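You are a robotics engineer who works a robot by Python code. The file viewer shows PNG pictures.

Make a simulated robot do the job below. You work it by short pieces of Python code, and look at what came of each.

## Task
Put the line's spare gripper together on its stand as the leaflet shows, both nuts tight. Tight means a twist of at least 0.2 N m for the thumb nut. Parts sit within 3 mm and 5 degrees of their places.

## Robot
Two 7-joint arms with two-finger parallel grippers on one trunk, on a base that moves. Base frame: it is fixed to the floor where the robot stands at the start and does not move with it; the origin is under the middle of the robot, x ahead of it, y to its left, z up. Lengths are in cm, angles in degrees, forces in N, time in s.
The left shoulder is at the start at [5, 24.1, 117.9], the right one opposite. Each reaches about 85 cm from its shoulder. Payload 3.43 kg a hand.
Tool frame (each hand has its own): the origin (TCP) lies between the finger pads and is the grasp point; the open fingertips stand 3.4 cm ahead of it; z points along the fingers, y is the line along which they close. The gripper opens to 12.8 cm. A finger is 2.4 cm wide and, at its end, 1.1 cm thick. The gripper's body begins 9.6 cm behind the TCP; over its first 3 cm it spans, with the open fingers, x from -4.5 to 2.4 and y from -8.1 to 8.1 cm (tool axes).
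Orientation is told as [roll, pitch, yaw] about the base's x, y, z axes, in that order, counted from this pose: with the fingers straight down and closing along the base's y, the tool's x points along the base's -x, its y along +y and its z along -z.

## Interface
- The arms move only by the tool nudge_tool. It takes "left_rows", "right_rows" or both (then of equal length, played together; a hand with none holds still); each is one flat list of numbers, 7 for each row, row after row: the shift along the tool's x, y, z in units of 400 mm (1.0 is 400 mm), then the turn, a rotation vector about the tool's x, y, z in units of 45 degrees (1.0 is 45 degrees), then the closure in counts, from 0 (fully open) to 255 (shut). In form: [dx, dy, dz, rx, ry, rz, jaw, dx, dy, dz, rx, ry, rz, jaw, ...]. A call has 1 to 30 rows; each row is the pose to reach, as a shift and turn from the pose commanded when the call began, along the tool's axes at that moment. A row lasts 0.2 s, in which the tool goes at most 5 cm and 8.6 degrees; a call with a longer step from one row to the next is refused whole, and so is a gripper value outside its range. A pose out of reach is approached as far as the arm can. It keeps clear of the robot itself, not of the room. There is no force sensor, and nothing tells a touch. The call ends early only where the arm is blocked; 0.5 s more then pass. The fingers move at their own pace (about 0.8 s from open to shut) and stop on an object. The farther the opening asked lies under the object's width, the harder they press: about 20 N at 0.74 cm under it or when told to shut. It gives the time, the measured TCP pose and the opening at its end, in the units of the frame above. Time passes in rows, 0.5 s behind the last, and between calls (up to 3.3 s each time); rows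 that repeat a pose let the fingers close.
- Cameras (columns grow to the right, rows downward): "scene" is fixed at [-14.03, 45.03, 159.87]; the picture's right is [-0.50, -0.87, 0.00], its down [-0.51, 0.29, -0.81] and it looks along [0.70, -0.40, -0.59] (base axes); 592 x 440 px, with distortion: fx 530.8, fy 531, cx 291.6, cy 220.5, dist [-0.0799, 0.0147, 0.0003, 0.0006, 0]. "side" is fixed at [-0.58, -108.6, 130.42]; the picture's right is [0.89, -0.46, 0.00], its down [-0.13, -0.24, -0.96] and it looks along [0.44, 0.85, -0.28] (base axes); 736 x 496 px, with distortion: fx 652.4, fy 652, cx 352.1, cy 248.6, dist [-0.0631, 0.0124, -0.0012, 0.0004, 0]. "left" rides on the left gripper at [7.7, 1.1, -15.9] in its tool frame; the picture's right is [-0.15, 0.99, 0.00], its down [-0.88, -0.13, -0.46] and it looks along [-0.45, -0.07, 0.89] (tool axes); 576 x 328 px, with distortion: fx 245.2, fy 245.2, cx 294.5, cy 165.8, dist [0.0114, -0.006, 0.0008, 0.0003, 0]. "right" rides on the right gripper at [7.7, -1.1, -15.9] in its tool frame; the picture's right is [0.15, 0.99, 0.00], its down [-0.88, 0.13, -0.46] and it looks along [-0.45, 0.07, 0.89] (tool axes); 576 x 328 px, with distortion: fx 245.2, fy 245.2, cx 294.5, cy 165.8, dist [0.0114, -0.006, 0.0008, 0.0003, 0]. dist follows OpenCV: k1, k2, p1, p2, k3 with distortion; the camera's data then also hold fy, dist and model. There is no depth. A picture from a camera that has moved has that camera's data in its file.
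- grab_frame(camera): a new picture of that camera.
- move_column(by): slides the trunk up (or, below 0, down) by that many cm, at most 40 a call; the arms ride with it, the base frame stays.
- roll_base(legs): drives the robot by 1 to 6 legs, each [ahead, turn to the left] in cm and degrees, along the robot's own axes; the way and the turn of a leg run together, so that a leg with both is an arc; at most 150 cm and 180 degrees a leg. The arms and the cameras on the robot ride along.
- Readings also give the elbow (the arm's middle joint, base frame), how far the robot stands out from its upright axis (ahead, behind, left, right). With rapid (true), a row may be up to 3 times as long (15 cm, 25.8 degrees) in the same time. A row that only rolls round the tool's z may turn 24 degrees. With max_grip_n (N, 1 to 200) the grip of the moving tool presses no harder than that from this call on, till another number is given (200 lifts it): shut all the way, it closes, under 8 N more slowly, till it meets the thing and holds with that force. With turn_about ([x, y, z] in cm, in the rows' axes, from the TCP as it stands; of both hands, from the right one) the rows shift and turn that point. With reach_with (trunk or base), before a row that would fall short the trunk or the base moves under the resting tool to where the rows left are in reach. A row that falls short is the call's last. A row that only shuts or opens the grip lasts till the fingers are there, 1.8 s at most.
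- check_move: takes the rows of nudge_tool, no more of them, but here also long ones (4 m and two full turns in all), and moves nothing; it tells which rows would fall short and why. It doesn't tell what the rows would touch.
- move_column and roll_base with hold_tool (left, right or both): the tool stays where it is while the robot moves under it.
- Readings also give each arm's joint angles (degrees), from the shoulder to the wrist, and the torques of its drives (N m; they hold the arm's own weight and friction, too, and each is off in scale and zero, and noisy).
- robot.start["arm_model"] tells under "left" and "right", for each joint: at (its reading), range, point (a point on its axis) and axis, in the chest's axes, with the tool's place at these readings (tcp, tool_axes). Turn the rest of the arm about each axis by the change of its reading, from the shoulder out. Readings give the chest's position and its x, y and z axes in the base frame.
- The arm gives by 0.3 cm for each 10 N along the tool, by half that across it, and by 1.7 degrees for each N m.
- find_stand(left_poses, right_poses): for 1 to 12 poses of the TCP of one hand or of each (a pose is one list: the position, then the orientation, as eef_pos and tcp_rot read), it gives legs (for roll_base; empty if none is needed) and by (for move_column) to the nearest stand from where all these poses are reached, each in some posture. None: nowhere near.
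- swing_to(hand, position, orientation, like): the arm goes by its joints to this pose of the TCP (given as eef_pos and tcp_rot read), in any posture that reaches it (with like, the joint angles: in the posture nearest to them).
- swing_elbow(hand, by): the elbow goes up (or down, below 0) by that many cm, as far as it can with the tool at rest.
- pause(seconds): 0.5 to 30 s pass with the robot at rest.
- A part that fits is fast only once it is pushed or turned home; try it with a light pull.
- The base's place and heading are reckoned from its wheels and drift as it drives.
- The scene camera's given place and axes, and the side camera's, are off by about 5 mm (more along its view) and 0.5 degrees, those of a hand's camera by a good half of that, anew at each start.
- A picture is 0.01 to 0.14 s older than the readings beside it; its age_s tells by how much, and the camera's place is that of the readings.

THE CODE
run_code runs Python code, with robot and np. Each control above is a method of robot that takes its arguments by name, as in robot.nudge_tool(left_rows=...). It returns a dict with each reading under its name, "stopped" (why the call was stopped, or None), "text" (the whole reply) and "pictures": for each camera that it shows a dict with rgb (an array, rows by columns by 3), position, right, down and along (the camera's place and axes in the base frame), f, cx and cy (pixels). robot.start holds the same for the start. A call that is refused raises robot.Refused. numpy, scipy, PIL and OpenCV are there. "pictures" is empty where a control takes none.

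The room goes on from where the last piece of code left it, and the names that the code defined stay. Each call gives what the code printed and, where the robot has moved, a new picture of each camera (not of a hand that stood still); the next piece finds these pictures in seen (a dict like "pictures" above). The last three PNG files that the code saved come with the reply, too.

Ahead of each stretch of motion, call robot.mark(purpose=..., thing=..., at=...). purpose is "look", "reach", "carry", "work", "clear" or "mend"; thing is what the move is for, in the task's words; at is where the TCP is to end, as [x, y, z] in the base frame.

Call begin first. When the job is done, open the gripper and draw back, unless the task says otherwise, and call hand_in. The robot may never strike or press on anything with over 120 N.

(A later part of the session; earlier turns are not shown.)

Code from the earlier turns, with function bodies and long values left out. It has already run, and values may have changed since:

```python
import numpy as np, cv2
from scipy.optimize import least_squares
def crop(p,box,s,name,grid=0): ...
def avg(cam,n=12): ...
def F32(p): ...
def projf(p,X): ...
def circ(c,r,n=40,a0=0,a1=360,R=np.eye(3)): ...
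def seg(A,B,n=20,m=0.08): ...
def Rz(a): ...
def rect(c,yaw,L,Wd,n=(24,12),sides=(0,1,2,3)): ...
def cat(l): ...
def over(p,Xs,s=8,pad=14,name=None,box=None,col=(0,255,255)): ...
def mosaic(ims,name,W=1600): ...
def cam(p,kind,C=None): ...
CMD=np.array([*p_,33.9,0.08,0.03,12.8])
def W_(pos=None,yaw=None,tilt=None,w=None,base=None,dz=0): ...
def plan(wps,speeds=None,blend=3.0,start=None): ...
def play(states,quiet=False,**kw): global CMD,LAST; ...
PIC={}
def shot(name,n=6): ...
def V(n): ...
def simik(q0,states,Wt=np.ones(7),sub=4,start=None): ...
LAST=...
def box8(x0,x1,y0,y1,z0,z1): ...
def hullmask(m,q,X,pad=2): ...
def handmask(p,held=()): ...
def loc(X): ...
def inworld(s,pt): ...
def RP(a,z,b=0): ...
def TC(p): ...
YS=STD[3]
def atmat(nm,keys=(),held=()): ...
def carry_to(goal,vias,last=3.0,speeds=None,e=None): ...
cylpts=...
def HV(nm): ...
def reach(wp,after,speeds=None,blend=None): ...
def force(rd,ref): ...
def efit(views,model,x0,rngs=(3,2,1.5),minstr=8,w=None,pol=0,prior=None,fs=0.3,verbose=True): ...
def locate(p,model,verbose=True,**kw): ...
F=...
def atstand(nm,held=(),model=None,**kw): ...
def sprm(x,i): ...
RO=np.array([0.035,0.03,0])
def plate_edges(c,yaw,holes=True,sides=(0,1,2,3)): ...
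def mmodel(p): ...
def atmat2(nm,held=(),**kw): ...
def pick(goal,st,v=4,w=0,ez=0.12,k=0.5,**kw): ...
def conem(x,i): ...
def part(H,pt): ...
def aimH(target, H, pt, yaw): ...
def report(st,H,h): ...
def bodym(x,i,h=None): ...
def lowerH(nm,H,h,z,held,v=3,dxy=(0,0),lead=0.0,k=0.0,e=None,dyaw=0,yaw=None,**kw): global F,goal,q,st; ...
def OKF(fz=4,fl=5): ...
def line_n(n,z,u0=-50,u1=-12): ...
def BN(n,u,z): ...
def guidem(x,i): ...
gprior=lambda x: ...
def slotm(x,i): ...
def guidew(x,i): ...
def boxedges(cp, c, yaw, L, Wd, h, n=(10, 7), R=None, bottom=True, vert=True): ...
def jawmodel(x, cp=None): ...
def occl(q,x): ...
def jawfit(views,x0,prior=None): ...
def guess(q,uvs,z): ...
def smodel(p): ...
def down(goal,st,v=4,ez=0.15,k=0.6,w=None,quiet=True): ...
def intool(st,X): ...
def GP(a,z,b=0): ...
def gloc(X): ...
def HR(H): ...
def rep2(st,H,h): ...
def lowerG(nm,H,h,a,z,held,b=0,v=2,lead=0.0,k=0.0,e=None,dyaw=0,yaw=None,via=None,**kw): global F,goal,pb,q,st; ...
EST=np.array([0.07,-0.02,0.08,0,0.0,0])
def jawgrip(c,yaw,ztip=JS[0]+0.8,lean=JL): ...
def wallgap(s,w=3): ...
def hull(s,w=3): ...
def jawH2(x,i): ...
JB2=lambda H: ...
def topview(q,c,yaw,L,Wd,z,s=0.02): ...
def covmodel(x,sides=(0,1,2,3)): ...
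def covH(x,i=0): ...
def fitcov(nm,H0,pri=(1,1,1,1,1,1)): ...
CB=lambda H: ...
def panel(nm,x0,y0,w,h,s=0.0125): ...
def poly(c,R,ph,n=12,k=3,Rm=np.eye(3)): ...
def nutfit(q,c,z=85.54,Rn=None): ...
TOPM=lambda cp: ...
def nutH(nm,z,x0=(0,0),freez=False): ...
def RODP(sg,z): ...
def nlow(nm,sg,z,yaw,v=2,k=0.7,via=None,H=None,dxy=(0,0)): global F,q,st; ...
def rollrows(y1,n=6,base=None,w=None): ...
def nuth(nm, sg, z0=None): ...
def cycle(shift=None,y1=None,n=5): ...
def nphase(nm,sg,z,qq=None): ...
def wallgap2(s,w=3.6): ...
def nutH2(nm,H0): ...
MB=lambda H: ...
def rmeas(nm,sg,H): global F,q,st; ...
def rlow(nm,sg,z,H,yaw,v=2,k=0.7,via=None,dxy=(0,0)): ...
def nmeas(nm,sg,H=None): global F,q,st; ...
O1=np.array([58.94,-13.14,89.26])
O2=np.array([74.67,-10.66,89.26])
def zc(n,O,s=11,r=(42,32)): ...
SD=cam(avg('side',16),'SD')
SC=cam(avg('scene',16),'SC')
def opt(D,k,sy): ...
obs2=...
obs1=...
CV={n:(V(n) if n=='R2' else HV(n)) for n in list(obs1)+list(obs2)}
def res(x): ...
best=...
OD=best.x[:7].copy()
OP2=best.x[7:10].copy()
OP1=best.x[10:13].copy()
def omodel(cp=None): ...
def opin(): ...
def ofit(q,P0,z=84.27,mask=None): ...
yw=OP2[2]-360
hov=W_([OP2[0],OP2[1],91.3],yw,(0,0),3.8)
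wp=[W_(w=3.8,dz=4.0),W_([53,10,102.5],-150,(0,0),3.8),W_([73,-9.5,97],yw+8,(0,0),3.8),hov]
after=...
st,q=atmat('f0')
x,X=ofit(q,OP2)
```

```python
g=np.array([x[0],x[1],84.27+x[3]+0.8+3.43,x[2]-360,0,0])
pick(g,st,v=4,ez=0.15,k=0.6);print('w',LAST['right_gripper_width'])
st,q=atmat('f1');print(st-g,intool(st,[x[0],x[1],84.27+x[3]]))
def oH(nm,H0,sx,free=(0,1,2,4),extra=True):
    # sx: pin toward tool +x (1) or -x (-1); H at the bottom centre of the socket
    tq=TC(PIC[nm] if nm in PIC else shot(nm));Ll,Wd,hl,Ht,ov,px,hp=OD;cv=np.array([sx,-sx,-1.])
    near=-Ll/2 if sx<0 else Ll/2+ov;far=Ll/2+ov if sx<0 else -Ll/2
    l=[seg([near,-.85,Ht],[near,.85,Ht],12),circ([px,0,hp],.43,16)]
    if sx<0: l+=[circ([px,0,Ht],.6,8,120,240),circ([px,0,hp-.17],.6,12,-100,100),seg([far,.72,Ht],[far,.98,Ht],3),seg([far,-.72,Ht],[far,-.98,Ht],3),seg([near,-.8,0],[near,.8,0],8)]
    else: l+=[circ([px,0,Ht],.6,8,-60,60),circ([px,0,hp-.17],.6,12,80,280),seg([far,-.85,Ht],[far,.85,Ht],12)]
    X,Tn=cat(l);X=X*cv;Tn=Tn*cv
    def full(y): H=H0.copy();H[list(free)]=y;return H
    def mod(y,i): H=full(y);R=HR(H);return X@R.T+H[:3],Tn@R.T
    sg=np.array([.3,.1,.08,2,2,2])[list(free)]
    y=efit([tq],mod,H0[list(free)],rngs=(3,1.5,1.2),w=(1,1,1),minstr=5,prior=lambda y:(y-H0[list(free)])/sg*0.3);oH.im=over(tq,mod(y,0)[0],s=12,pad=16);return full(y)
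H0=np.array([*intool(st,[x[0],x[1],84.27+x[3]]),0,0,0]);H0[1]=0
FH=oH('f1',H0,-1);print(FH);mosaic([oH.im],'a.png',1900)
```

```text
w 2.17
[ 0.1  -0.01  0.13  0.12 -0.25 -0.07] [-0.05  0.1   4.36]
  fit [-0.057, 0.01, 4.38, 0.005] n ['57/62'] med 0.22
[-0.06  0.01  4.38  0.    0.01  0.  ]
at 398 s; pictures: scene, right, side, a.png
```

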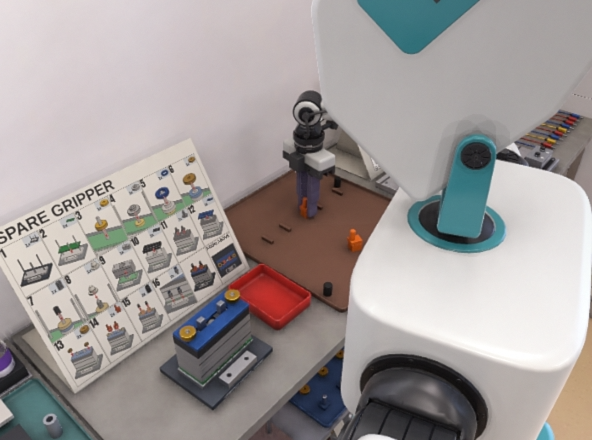

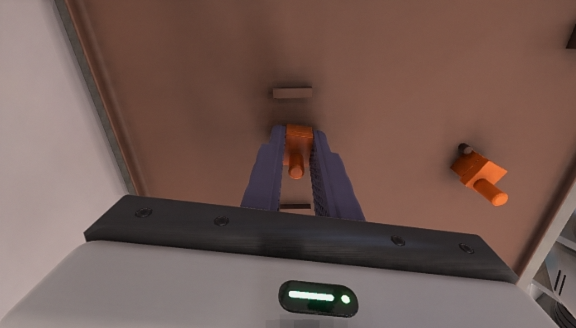

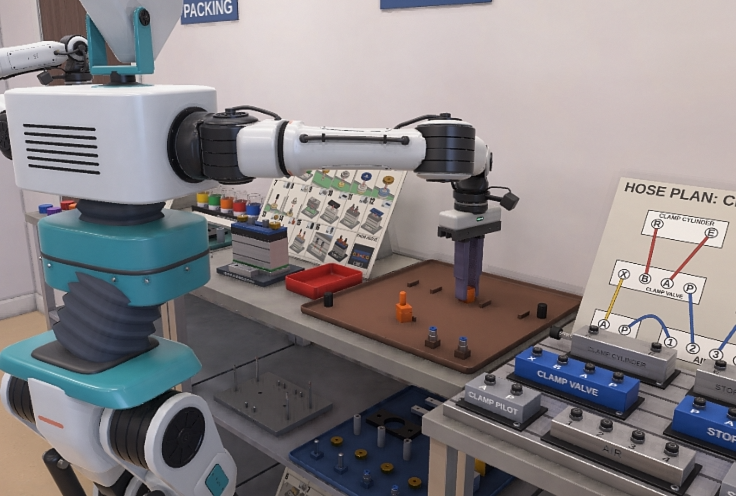

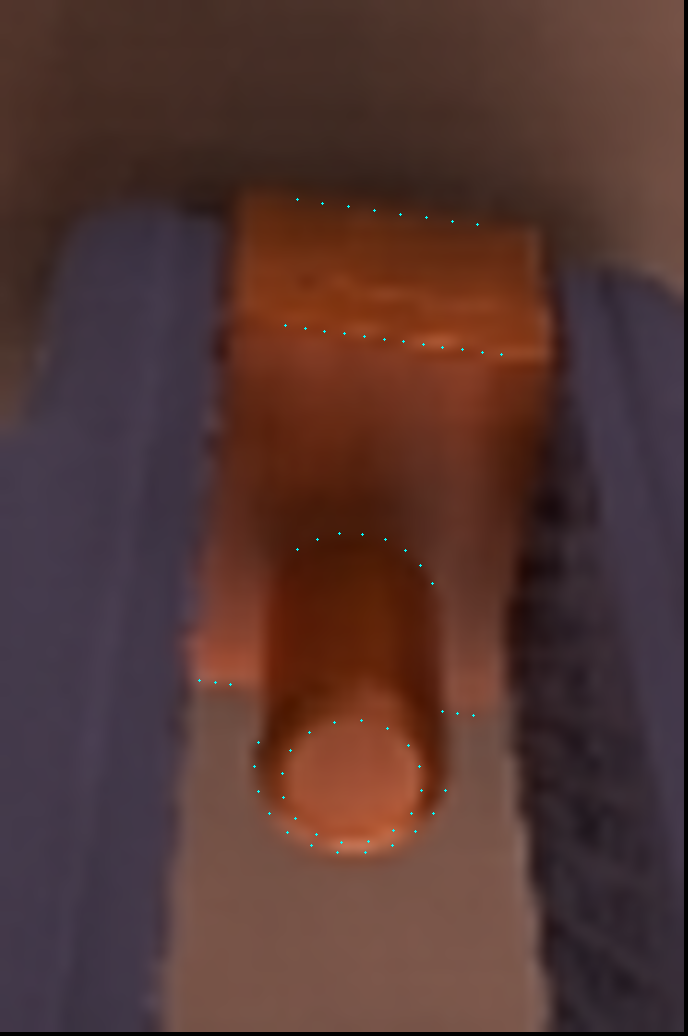

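```python
NUTS=[cylpts(RODP(s_,8.8),1.35,1.8) for s_ in(1,-1)]
def postfit(nm,sg,held=(),a0=2.4):
    p=PIC[nm];p['mask']=handmask(p,list(NUTS)+list(held)) if False else handmask(p,held);s_,qq=locate(p,smodel(p),minstr=4,verbose=False)
    x=efit([qq],lambda x,i:rect(RP(x[0],10.53,x[1]),YS+x[2],1.02,.82,(8,7)),[sg*a0,0,0],rngs=(2,1.2),w=(1,1,1),prior=lambda x:x[2]*.3,verbose=False);postfit.im=over(qq,rect(RP(x[0],10.53,x[1]),YS+x[2],1.02,.82,(8,7))[0],s=14,pad=8)
    print(nm,sg,x,efit.M[0][2].sum());return x
ims=[]
for nm,sg in(('v7',1),('v7',-1),('n2',1),('n2',-1),('n25',1),('n25',-1),('m26',1),('m26',-1)): postfit(nm,sg);ims.append(postfit.im)
mosaic(ims,'b.png',1900)
FB=lambda H:[np.array([part(H,p) for p in box8(-1.5,1.5,-1.08,1.08,-2.7,0)]),np.array([part(H,p) for p in box8(-1.5,1.5,-.65,.65,-5.1,0)])]
goal=aimH(RP(2.38,11.4),FH,[0,0,0],YS);print(goal)
robot.mark(purpose='carry',thing='first orange finger',at=[float(v) for v in goal[:3]-[0,0,2.6]])
ok=carry_to(goal,[W_(dz=6,yaw=CMD[3]+4),W_([57,6,103.5],-135)],last=2.2)
REF=LAST
def fmeas(nm,H,held=None):
    global st,q,F
    st,q=atstand(nm,FB(H)+NUTS if held is None else held,verbose=False,minstr=4);F=force(LAST,REF)
    print(nm,'t',LAST['time'],'err',st-CMD[:6],'bottom',loc(inworld(st,H[:3]))-RO,'F',F,'Mz',LAST['right_joint torques'][6],'w',LAST['right_gripper_width'])
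fmeas('f2',FH);H=oH('f2',FH,-1)
mosaic([oH.im,over(q,[rect(RP(s_*2.4,10.53),YS,1.02,.82,(8,7))[0] for s_ in(1,-1)],s=9,pad=30)],'a.png',1900)
```

```text
v7 1 [2.36 0.02 0.52] 26
v7 -1 [-2.51 -0.02 -0.36] 30
n2 1 [ 2.32 -0.01  0.23] 30
n2 -1 [-2.51 -0.04 -0.37] 30
n25 1 [ 2.35  0.02 -0.09] 30
n25 -1 [-2.48  0.02  0.08] 30
m26 1 [2.4 0.  0. ] 0
m26 -1 [-2.49 -0.03  0.17] 30
[ 46.19  23.06 101.97 -67.41  -0.    -0.  ]
t=404.3 rows=28 cmd [ 46.12  23.08 101.89 -67.41  -0.    -0.     0.  ] err [-0.06  0.03  0.21  0.09  0.05 -0.15] w 2.17 q [102.7, 19.4, -90.0, 100.3, -77.6, 92.1, 2.4] tau [19.71, 1.18, 5.24, -0.79, -0.07, -0.12, 0.06]
f2 t 404.3 err [ 0.03 -0.    0.3  -0.   -0.05 -0.04] bottom [ 2.35 -0.03 11.62] F [0. 0. 0.] Mz 0.06 w 2.17
  fit [-0.044, 0.01, 4.424, 0.431] n ['60/62'] med 0.24
at 404 s; pictures: scene, right, side, b.png, a.png
```

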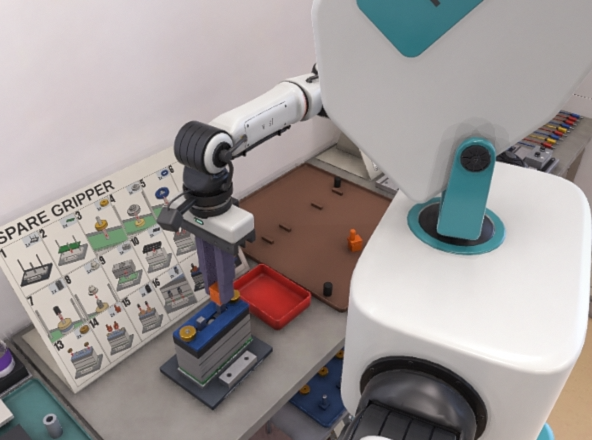

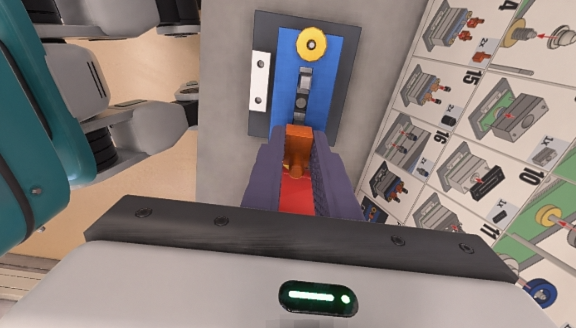

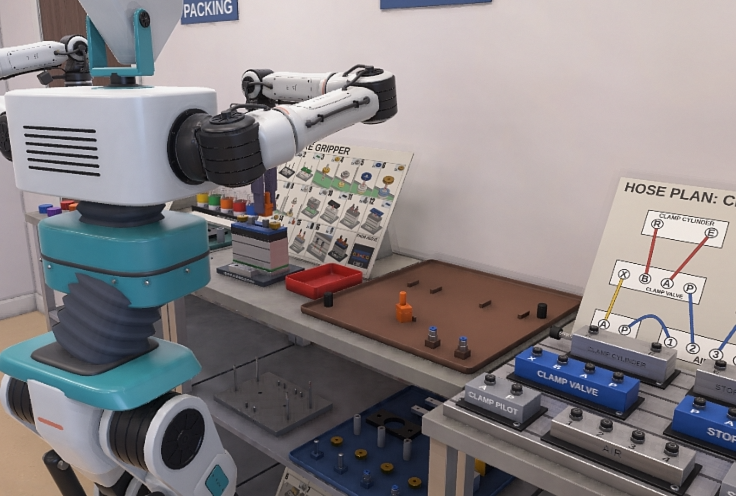

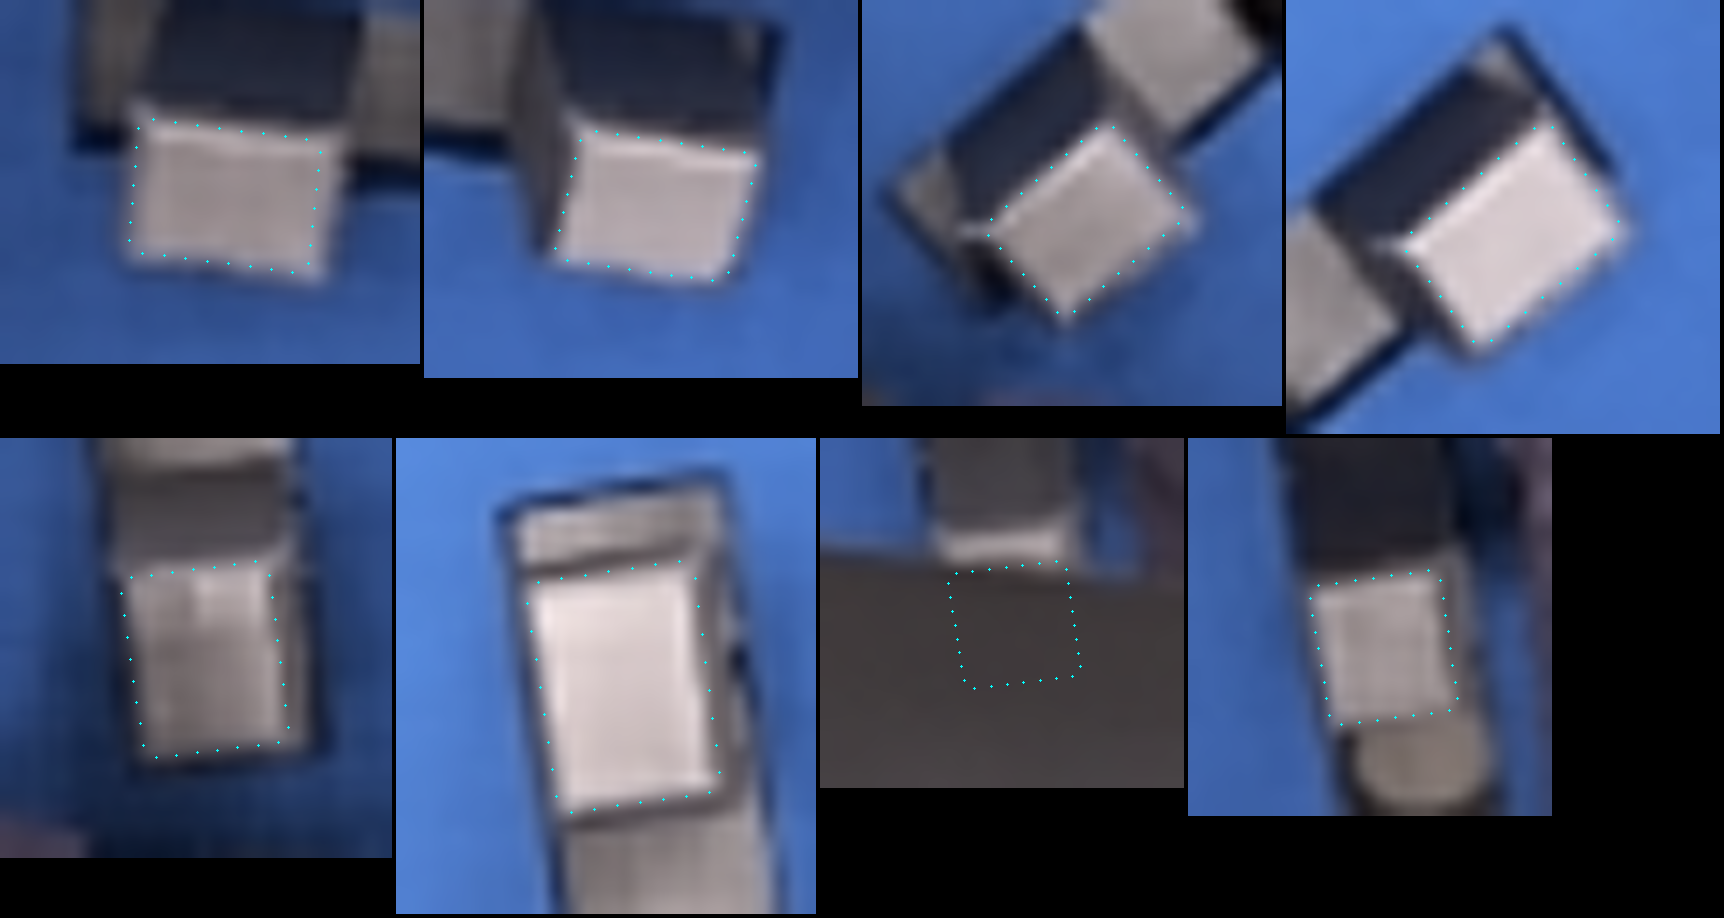

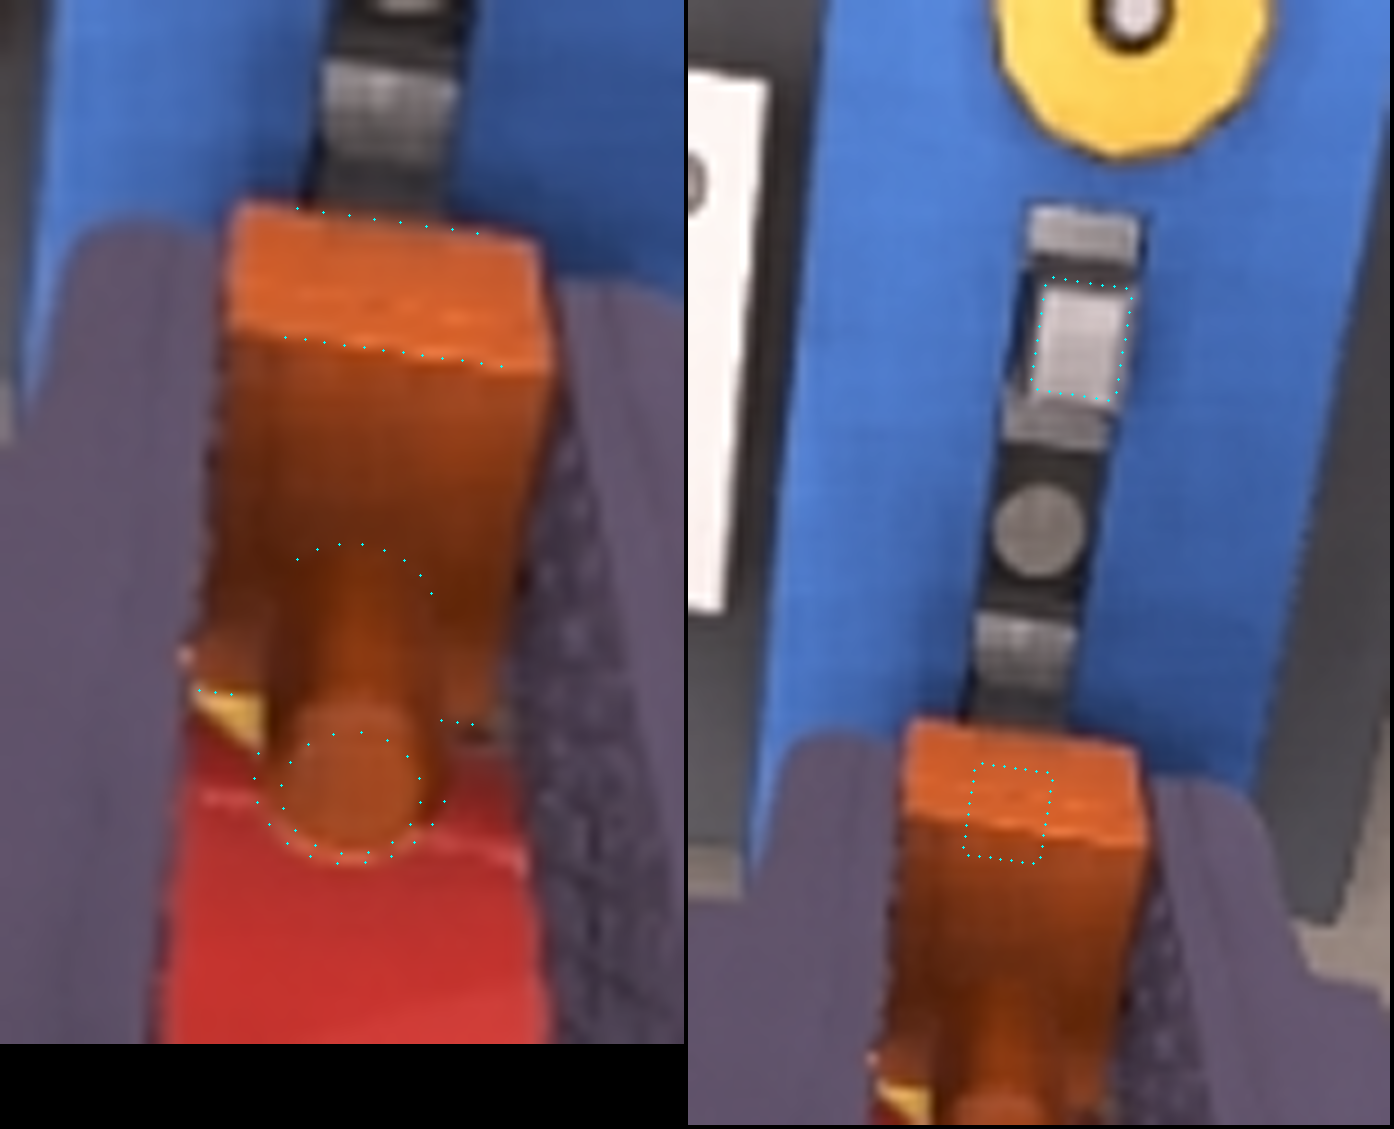

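```python
postfit('f2',-1,FB(FH));FH=np.array([-0.05,0.01,4.40,0,0.2,0])
def flow(nm,H,a,z,b=0,v=2,k=0.8,via=None,held=None,yaw=None):
    ee=(1-k)*EST+k*(st-CMD[:6]);ee[3:]=0
    def mk(z):
        s=CMD.copy();s[:6]=aimH(RP(a,z,b),H,[0,0,0],YS if yaw is None else yaw)-ee;return s
    wps=[mk(zz) for zz in (via or [])]+[mk(z)]
    play(plan(wps,[v]*len(wps),blend=0.1),quiet=True);fmeas(nm,H,held)
flow('f3',FH,2.35,10.75,k=0.7);REF=LAST
pb=loc(inworld(st,FH[:3]))-RO
if np.linalg.norm(pb[:2]-[2.35,0])<0.08:
    flow('f4',FH,2.35,10.1,k=1.0,v=1.5);H=oH('f4',FH,-1)
mosaic([oH.im],'a.png',1900)
```

```text
f2 -1 [-2.32 -0.02  0.55] 30
f3 t 405.4 err [ 0.01 -0.    0.19 -0.11  0.1   0.11] bottom [ 2.32 -0.03 10.7 ] F [ 0.02 -0.09  0.52] Mz 0.04 w 2.17
f4 t 406.7 err [ 0.06 -0.01  0.14 -0.11  0.11  0.05] bottom [ 2.37  0.05 10.05] F [-0.54 -0.15  0.06] Mz 0.06 w 2.17
  fit [-0.041, 0.004, 4.393, 0.309] n ['51/62'] med 0.15
at 407 s; pictures: scene, right, side, a.png
```

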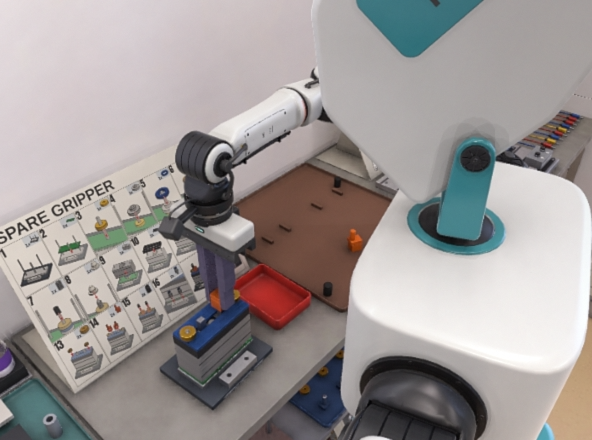

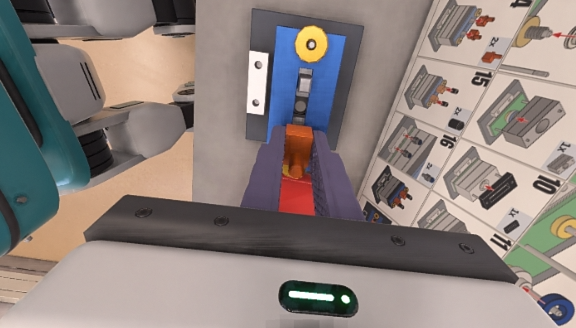

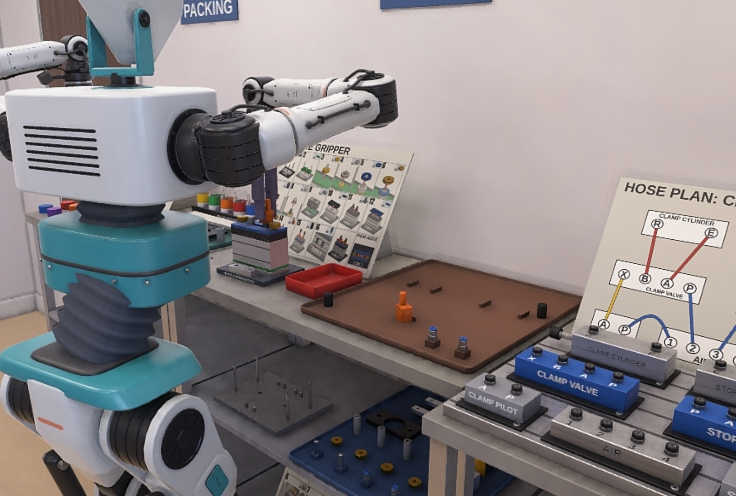

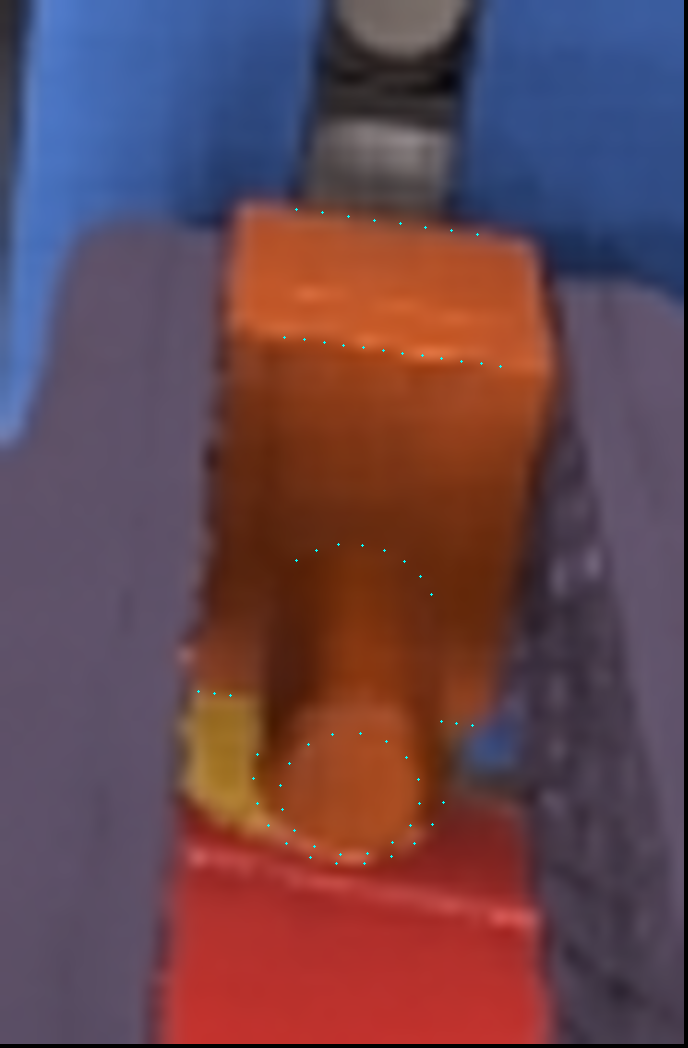

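```python
flow('f5',FH,2.39,9.25,k=0.9,v=1.5);H=oH('f5',FH,-1);ims=[oH.im]
if OKF(3,4):
    flow('f6',FH,2.39,8.7,k=0.9,v=1.2);H=oH('f6',FH,-1);ims.append(oH.im)
mosaic(ims,'a.png',1900)
```

```text
f5 t 407.8 err [ 0.02 -0.04  0.2  -0.1   0.28  0.05] bottom [ 2.38 -0.05  9.31] F [-1.76  0.33  0.71] Mz -0.06 w 2.17
  fit [-0.079, 0.01, 4.438, -0.253] n ['53/62'] med 0.18
f6 t 409.0 err [ 0.04 -0.03  0.5  -0.08  0.24  0.1 ] bottom [2.37 0.02 9.01] F [ 0.72 -0.35  8.85] Mz -0.01 w 2.17
  fit [-0.069, 0.006, 4.44, -0.027] n ['56/62'] med 0.22
at 409 s; pictures: scene, right, side, a.png
```

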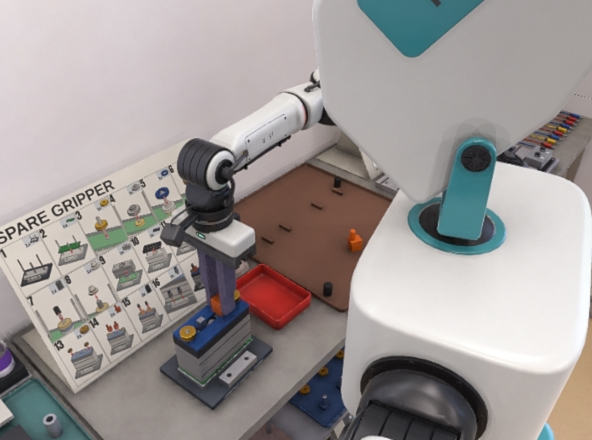

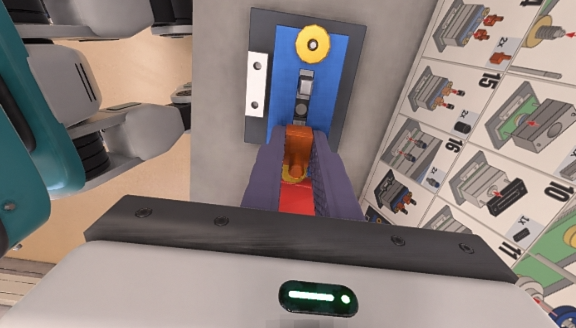

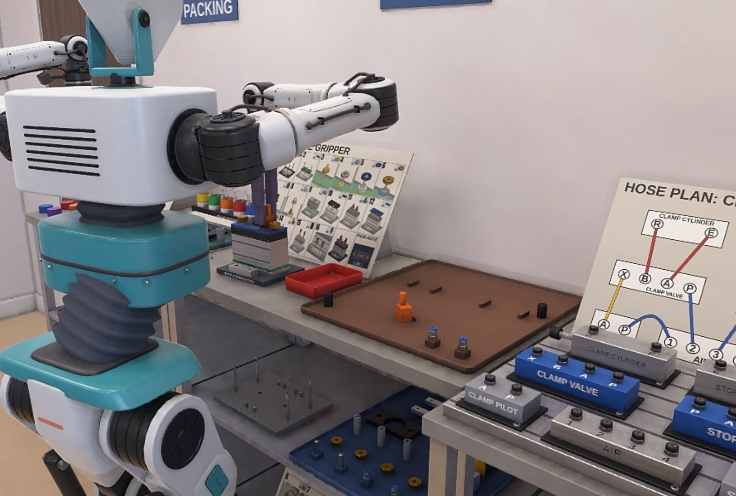

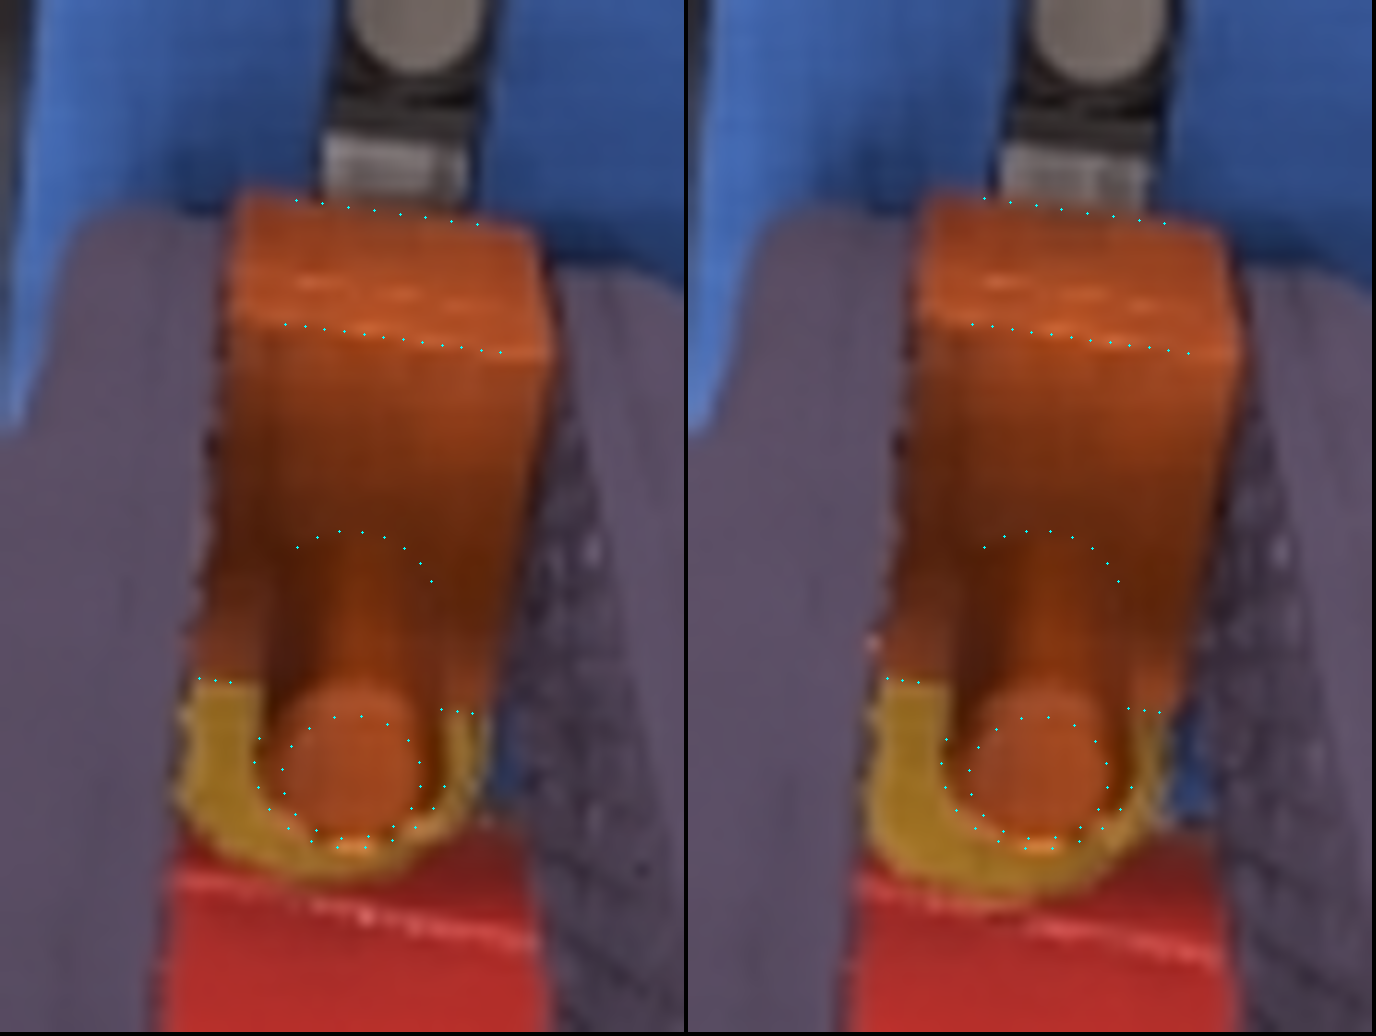

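```python
robot.mark(purpose='work',thing='first orange finger',at=[float(v) for v in CMD[:3]])
FH=np.array([-0.07,0.01,4.44,0,0,0])
play(plan([W_(dz=-0.45)],[1.2]),quiet=True);fmeas('f7',FH);H=oH('f7',FH,-1)
SD=cam(avg('side',12),'SD');SC=cam(avg('scene',12),'SC');P=[rect(RP(2.38,z),YS,2.34,2.14,(5,5))[0] for z in(8.8,)]
mosaic([oH.im,over(SD,P,s=20,pad=12),over(SC,P,s=14,pad=12)],'a.png',1900)
```

```text
f7 t 409.9 err [ 0.04 -0.03  0.95 -0.09  0.28  0.11] bottom [2.38 0.02 8.97] F [ 2.31 -0.87 17.07] Mz 0.04 w 2.17
  fit [-0.079, 0.011, 4.462, -0.08] n ['53/62'] med 0.21
at 410 s; pictures: scene, side, a.png
```

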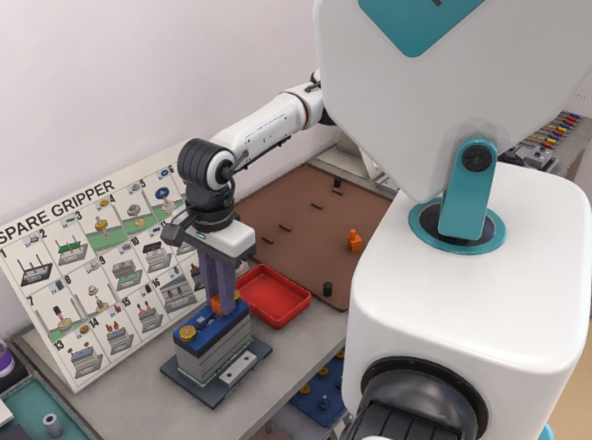

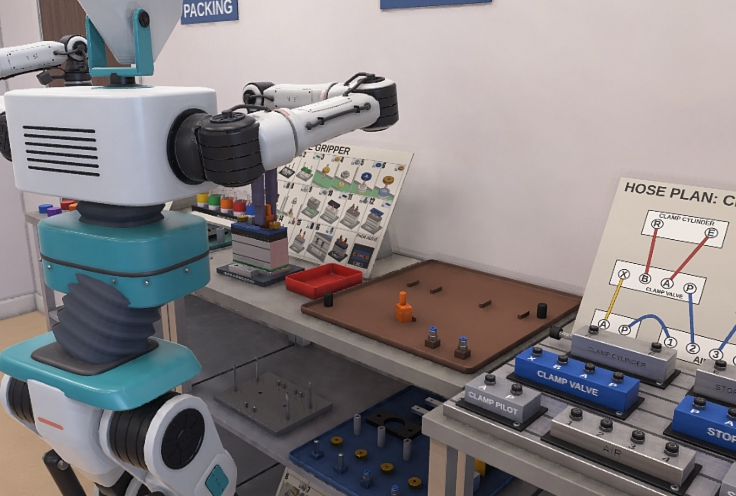

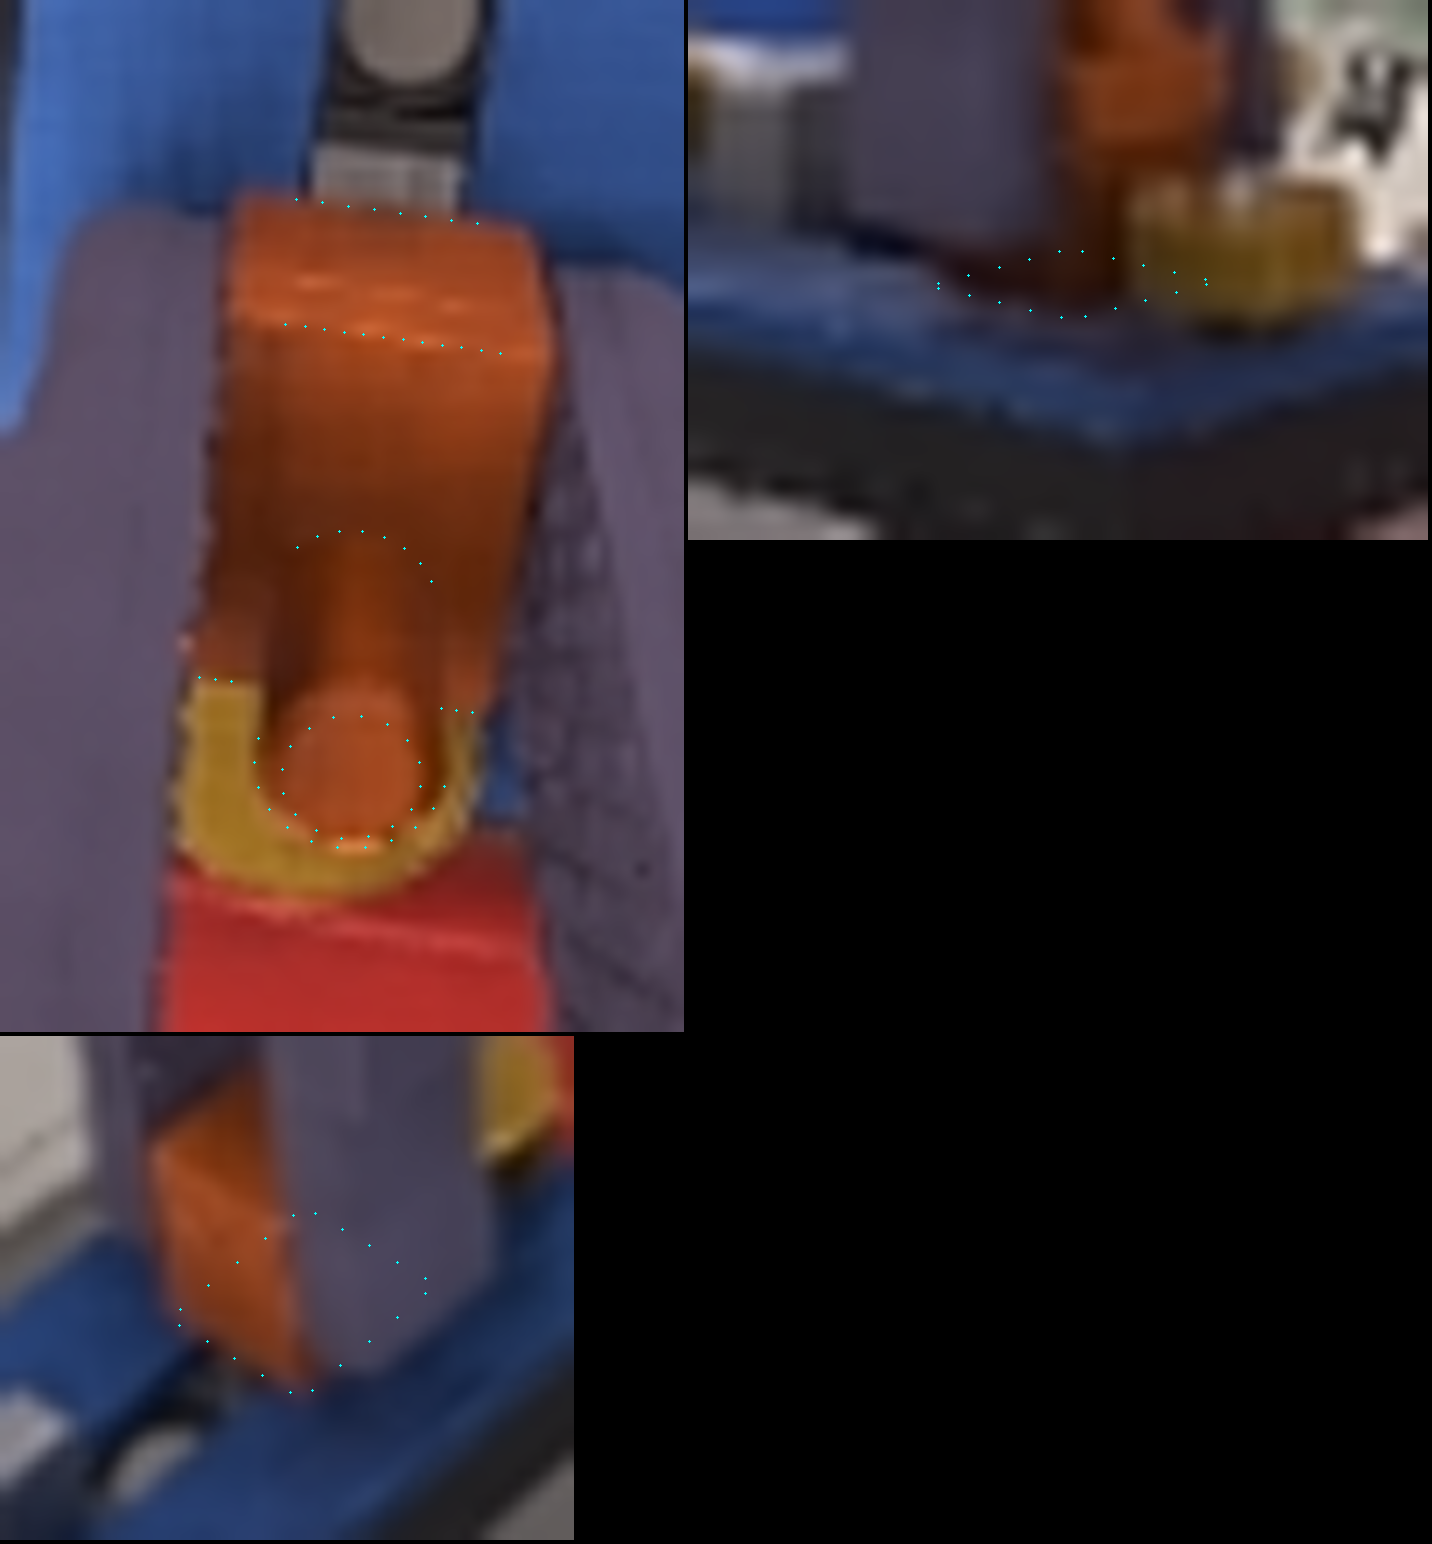

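```python
play(plan([W_(dz=1.18)],[2]),quiet=True);fmeas('f8',FH);H=oH('f8',FH,-1)
mosaic([oH.im],'a.png',1900)
```

```text
f8 t 411.2 err [ 0.09  0.01  0.18 -0.12  0.05  0.02] bottom [2.39 0.08 9.38] F [-0.95  0.26 -1.45] Mz 0.0 w 2.17
  fit [-0.096, 0.022, 4.438, -0.458] n ['53/62'] med 0.24
at 411 s; pictures: scene, right, side, a.png
```

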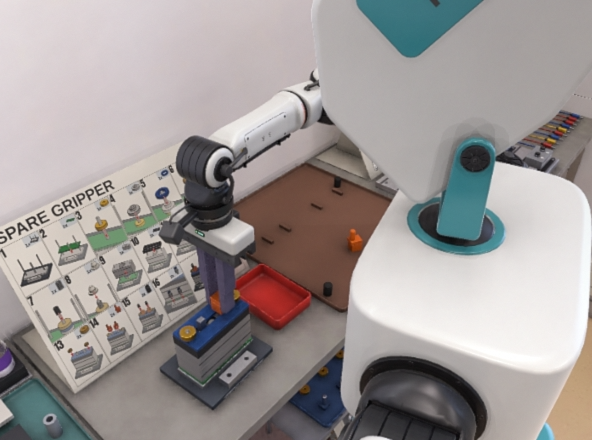

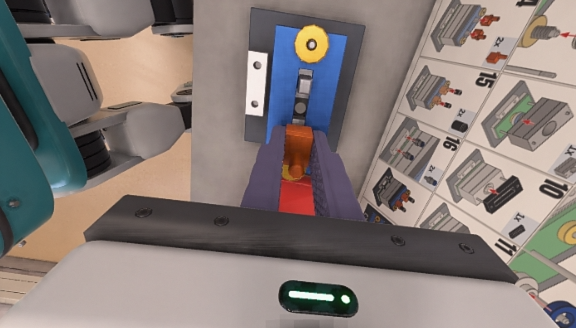

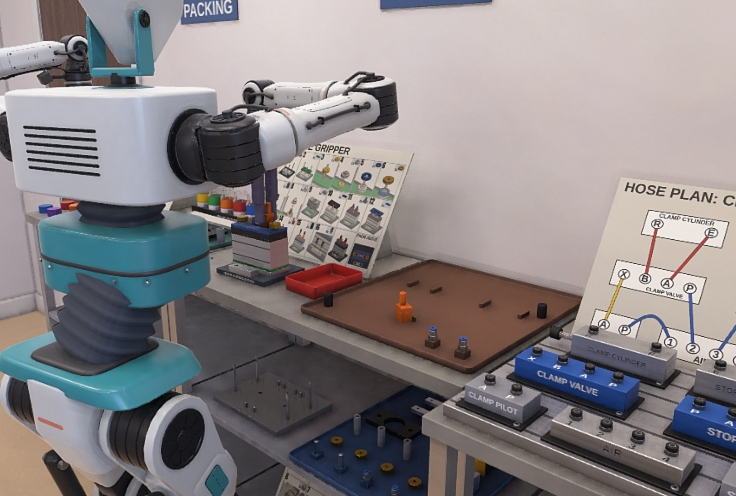

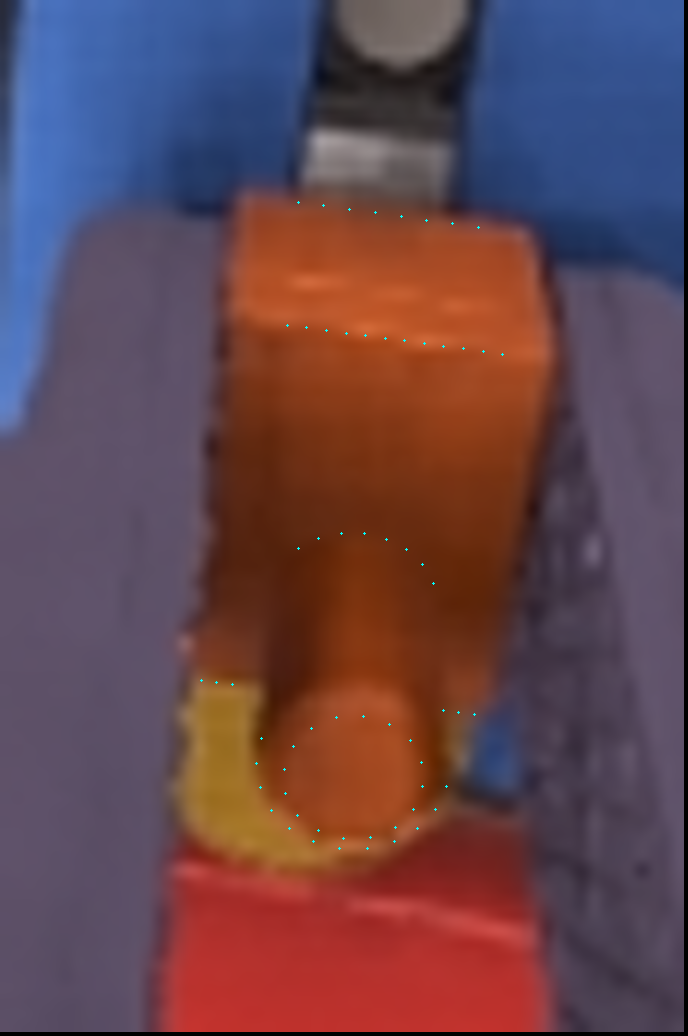

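```python
play(plan([W_(dz=-1.75)],[1.6]),quiet=True);fmeas('f9',FH);H=oH('f9',FH,-1)
print('bottom by fit',loc(inworld(st,H[:3]))-RO)
mosaic([oH.im],'a.png',1900)
```

```text
f9 t 412.9 err [ 0.05  0.03  1.51 -0.13  0.45 -0.03] bottom [2.32 0.06 8.96] F [ 3.27 -1.57 25.27] Mz 0.0 w 2.18
  fit [-0.089, 0.023, 4.468, 0.017] n ['53/62'] med 0.29
bottom by fit [2.34 0.08 8.94]
at 413 s; pictures: scene, right, side, a.png
```

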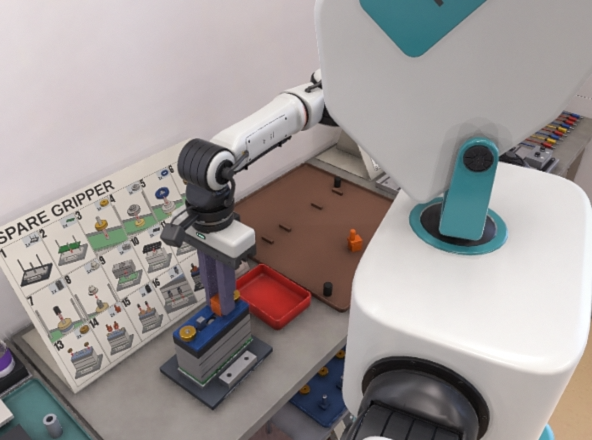

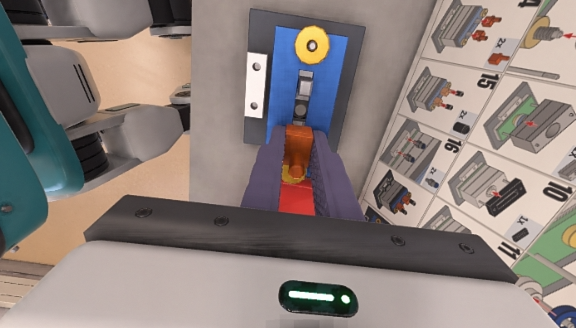

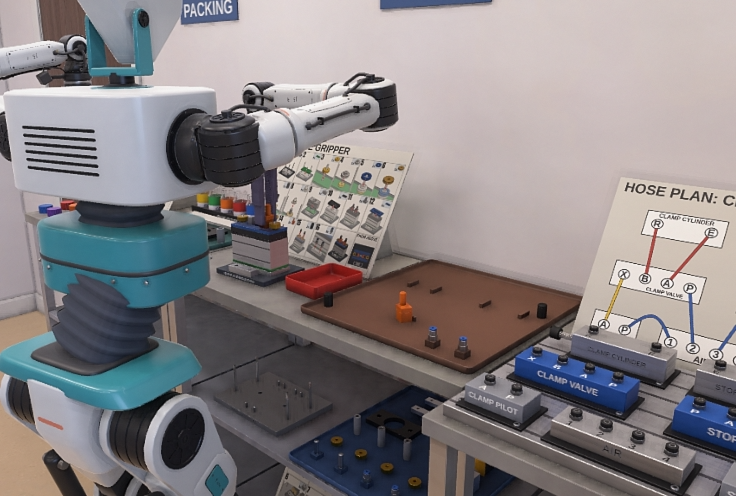

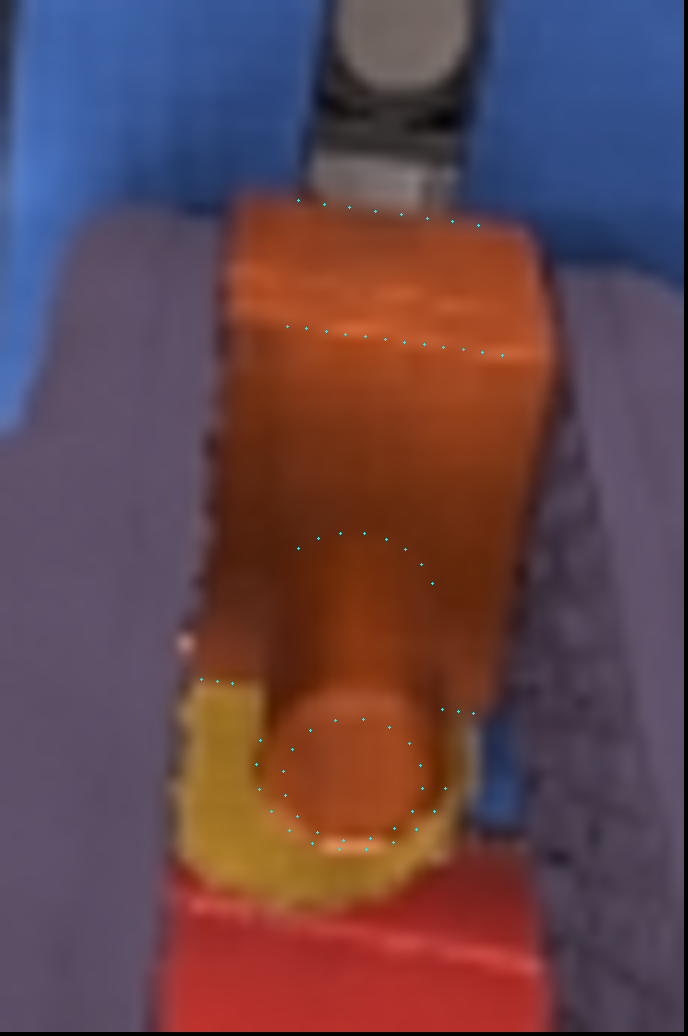

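```python
ims=[zc(n,O1,s=9,r=(48,36)) for n in('f0','f1')];mosaic(ims,'a.png',1900)
for n in('f0','f1'): x1,X=ofit(HV(n),OP1)
```

```text
fit [58.809, -13.95, 80.706, 0.081] n ['51/54'] med 0.1
  fit [58.799, -13.991, 80.575, 0.085] n ['51/53'] med 0.11
at 413 s; pictures: a.png
```

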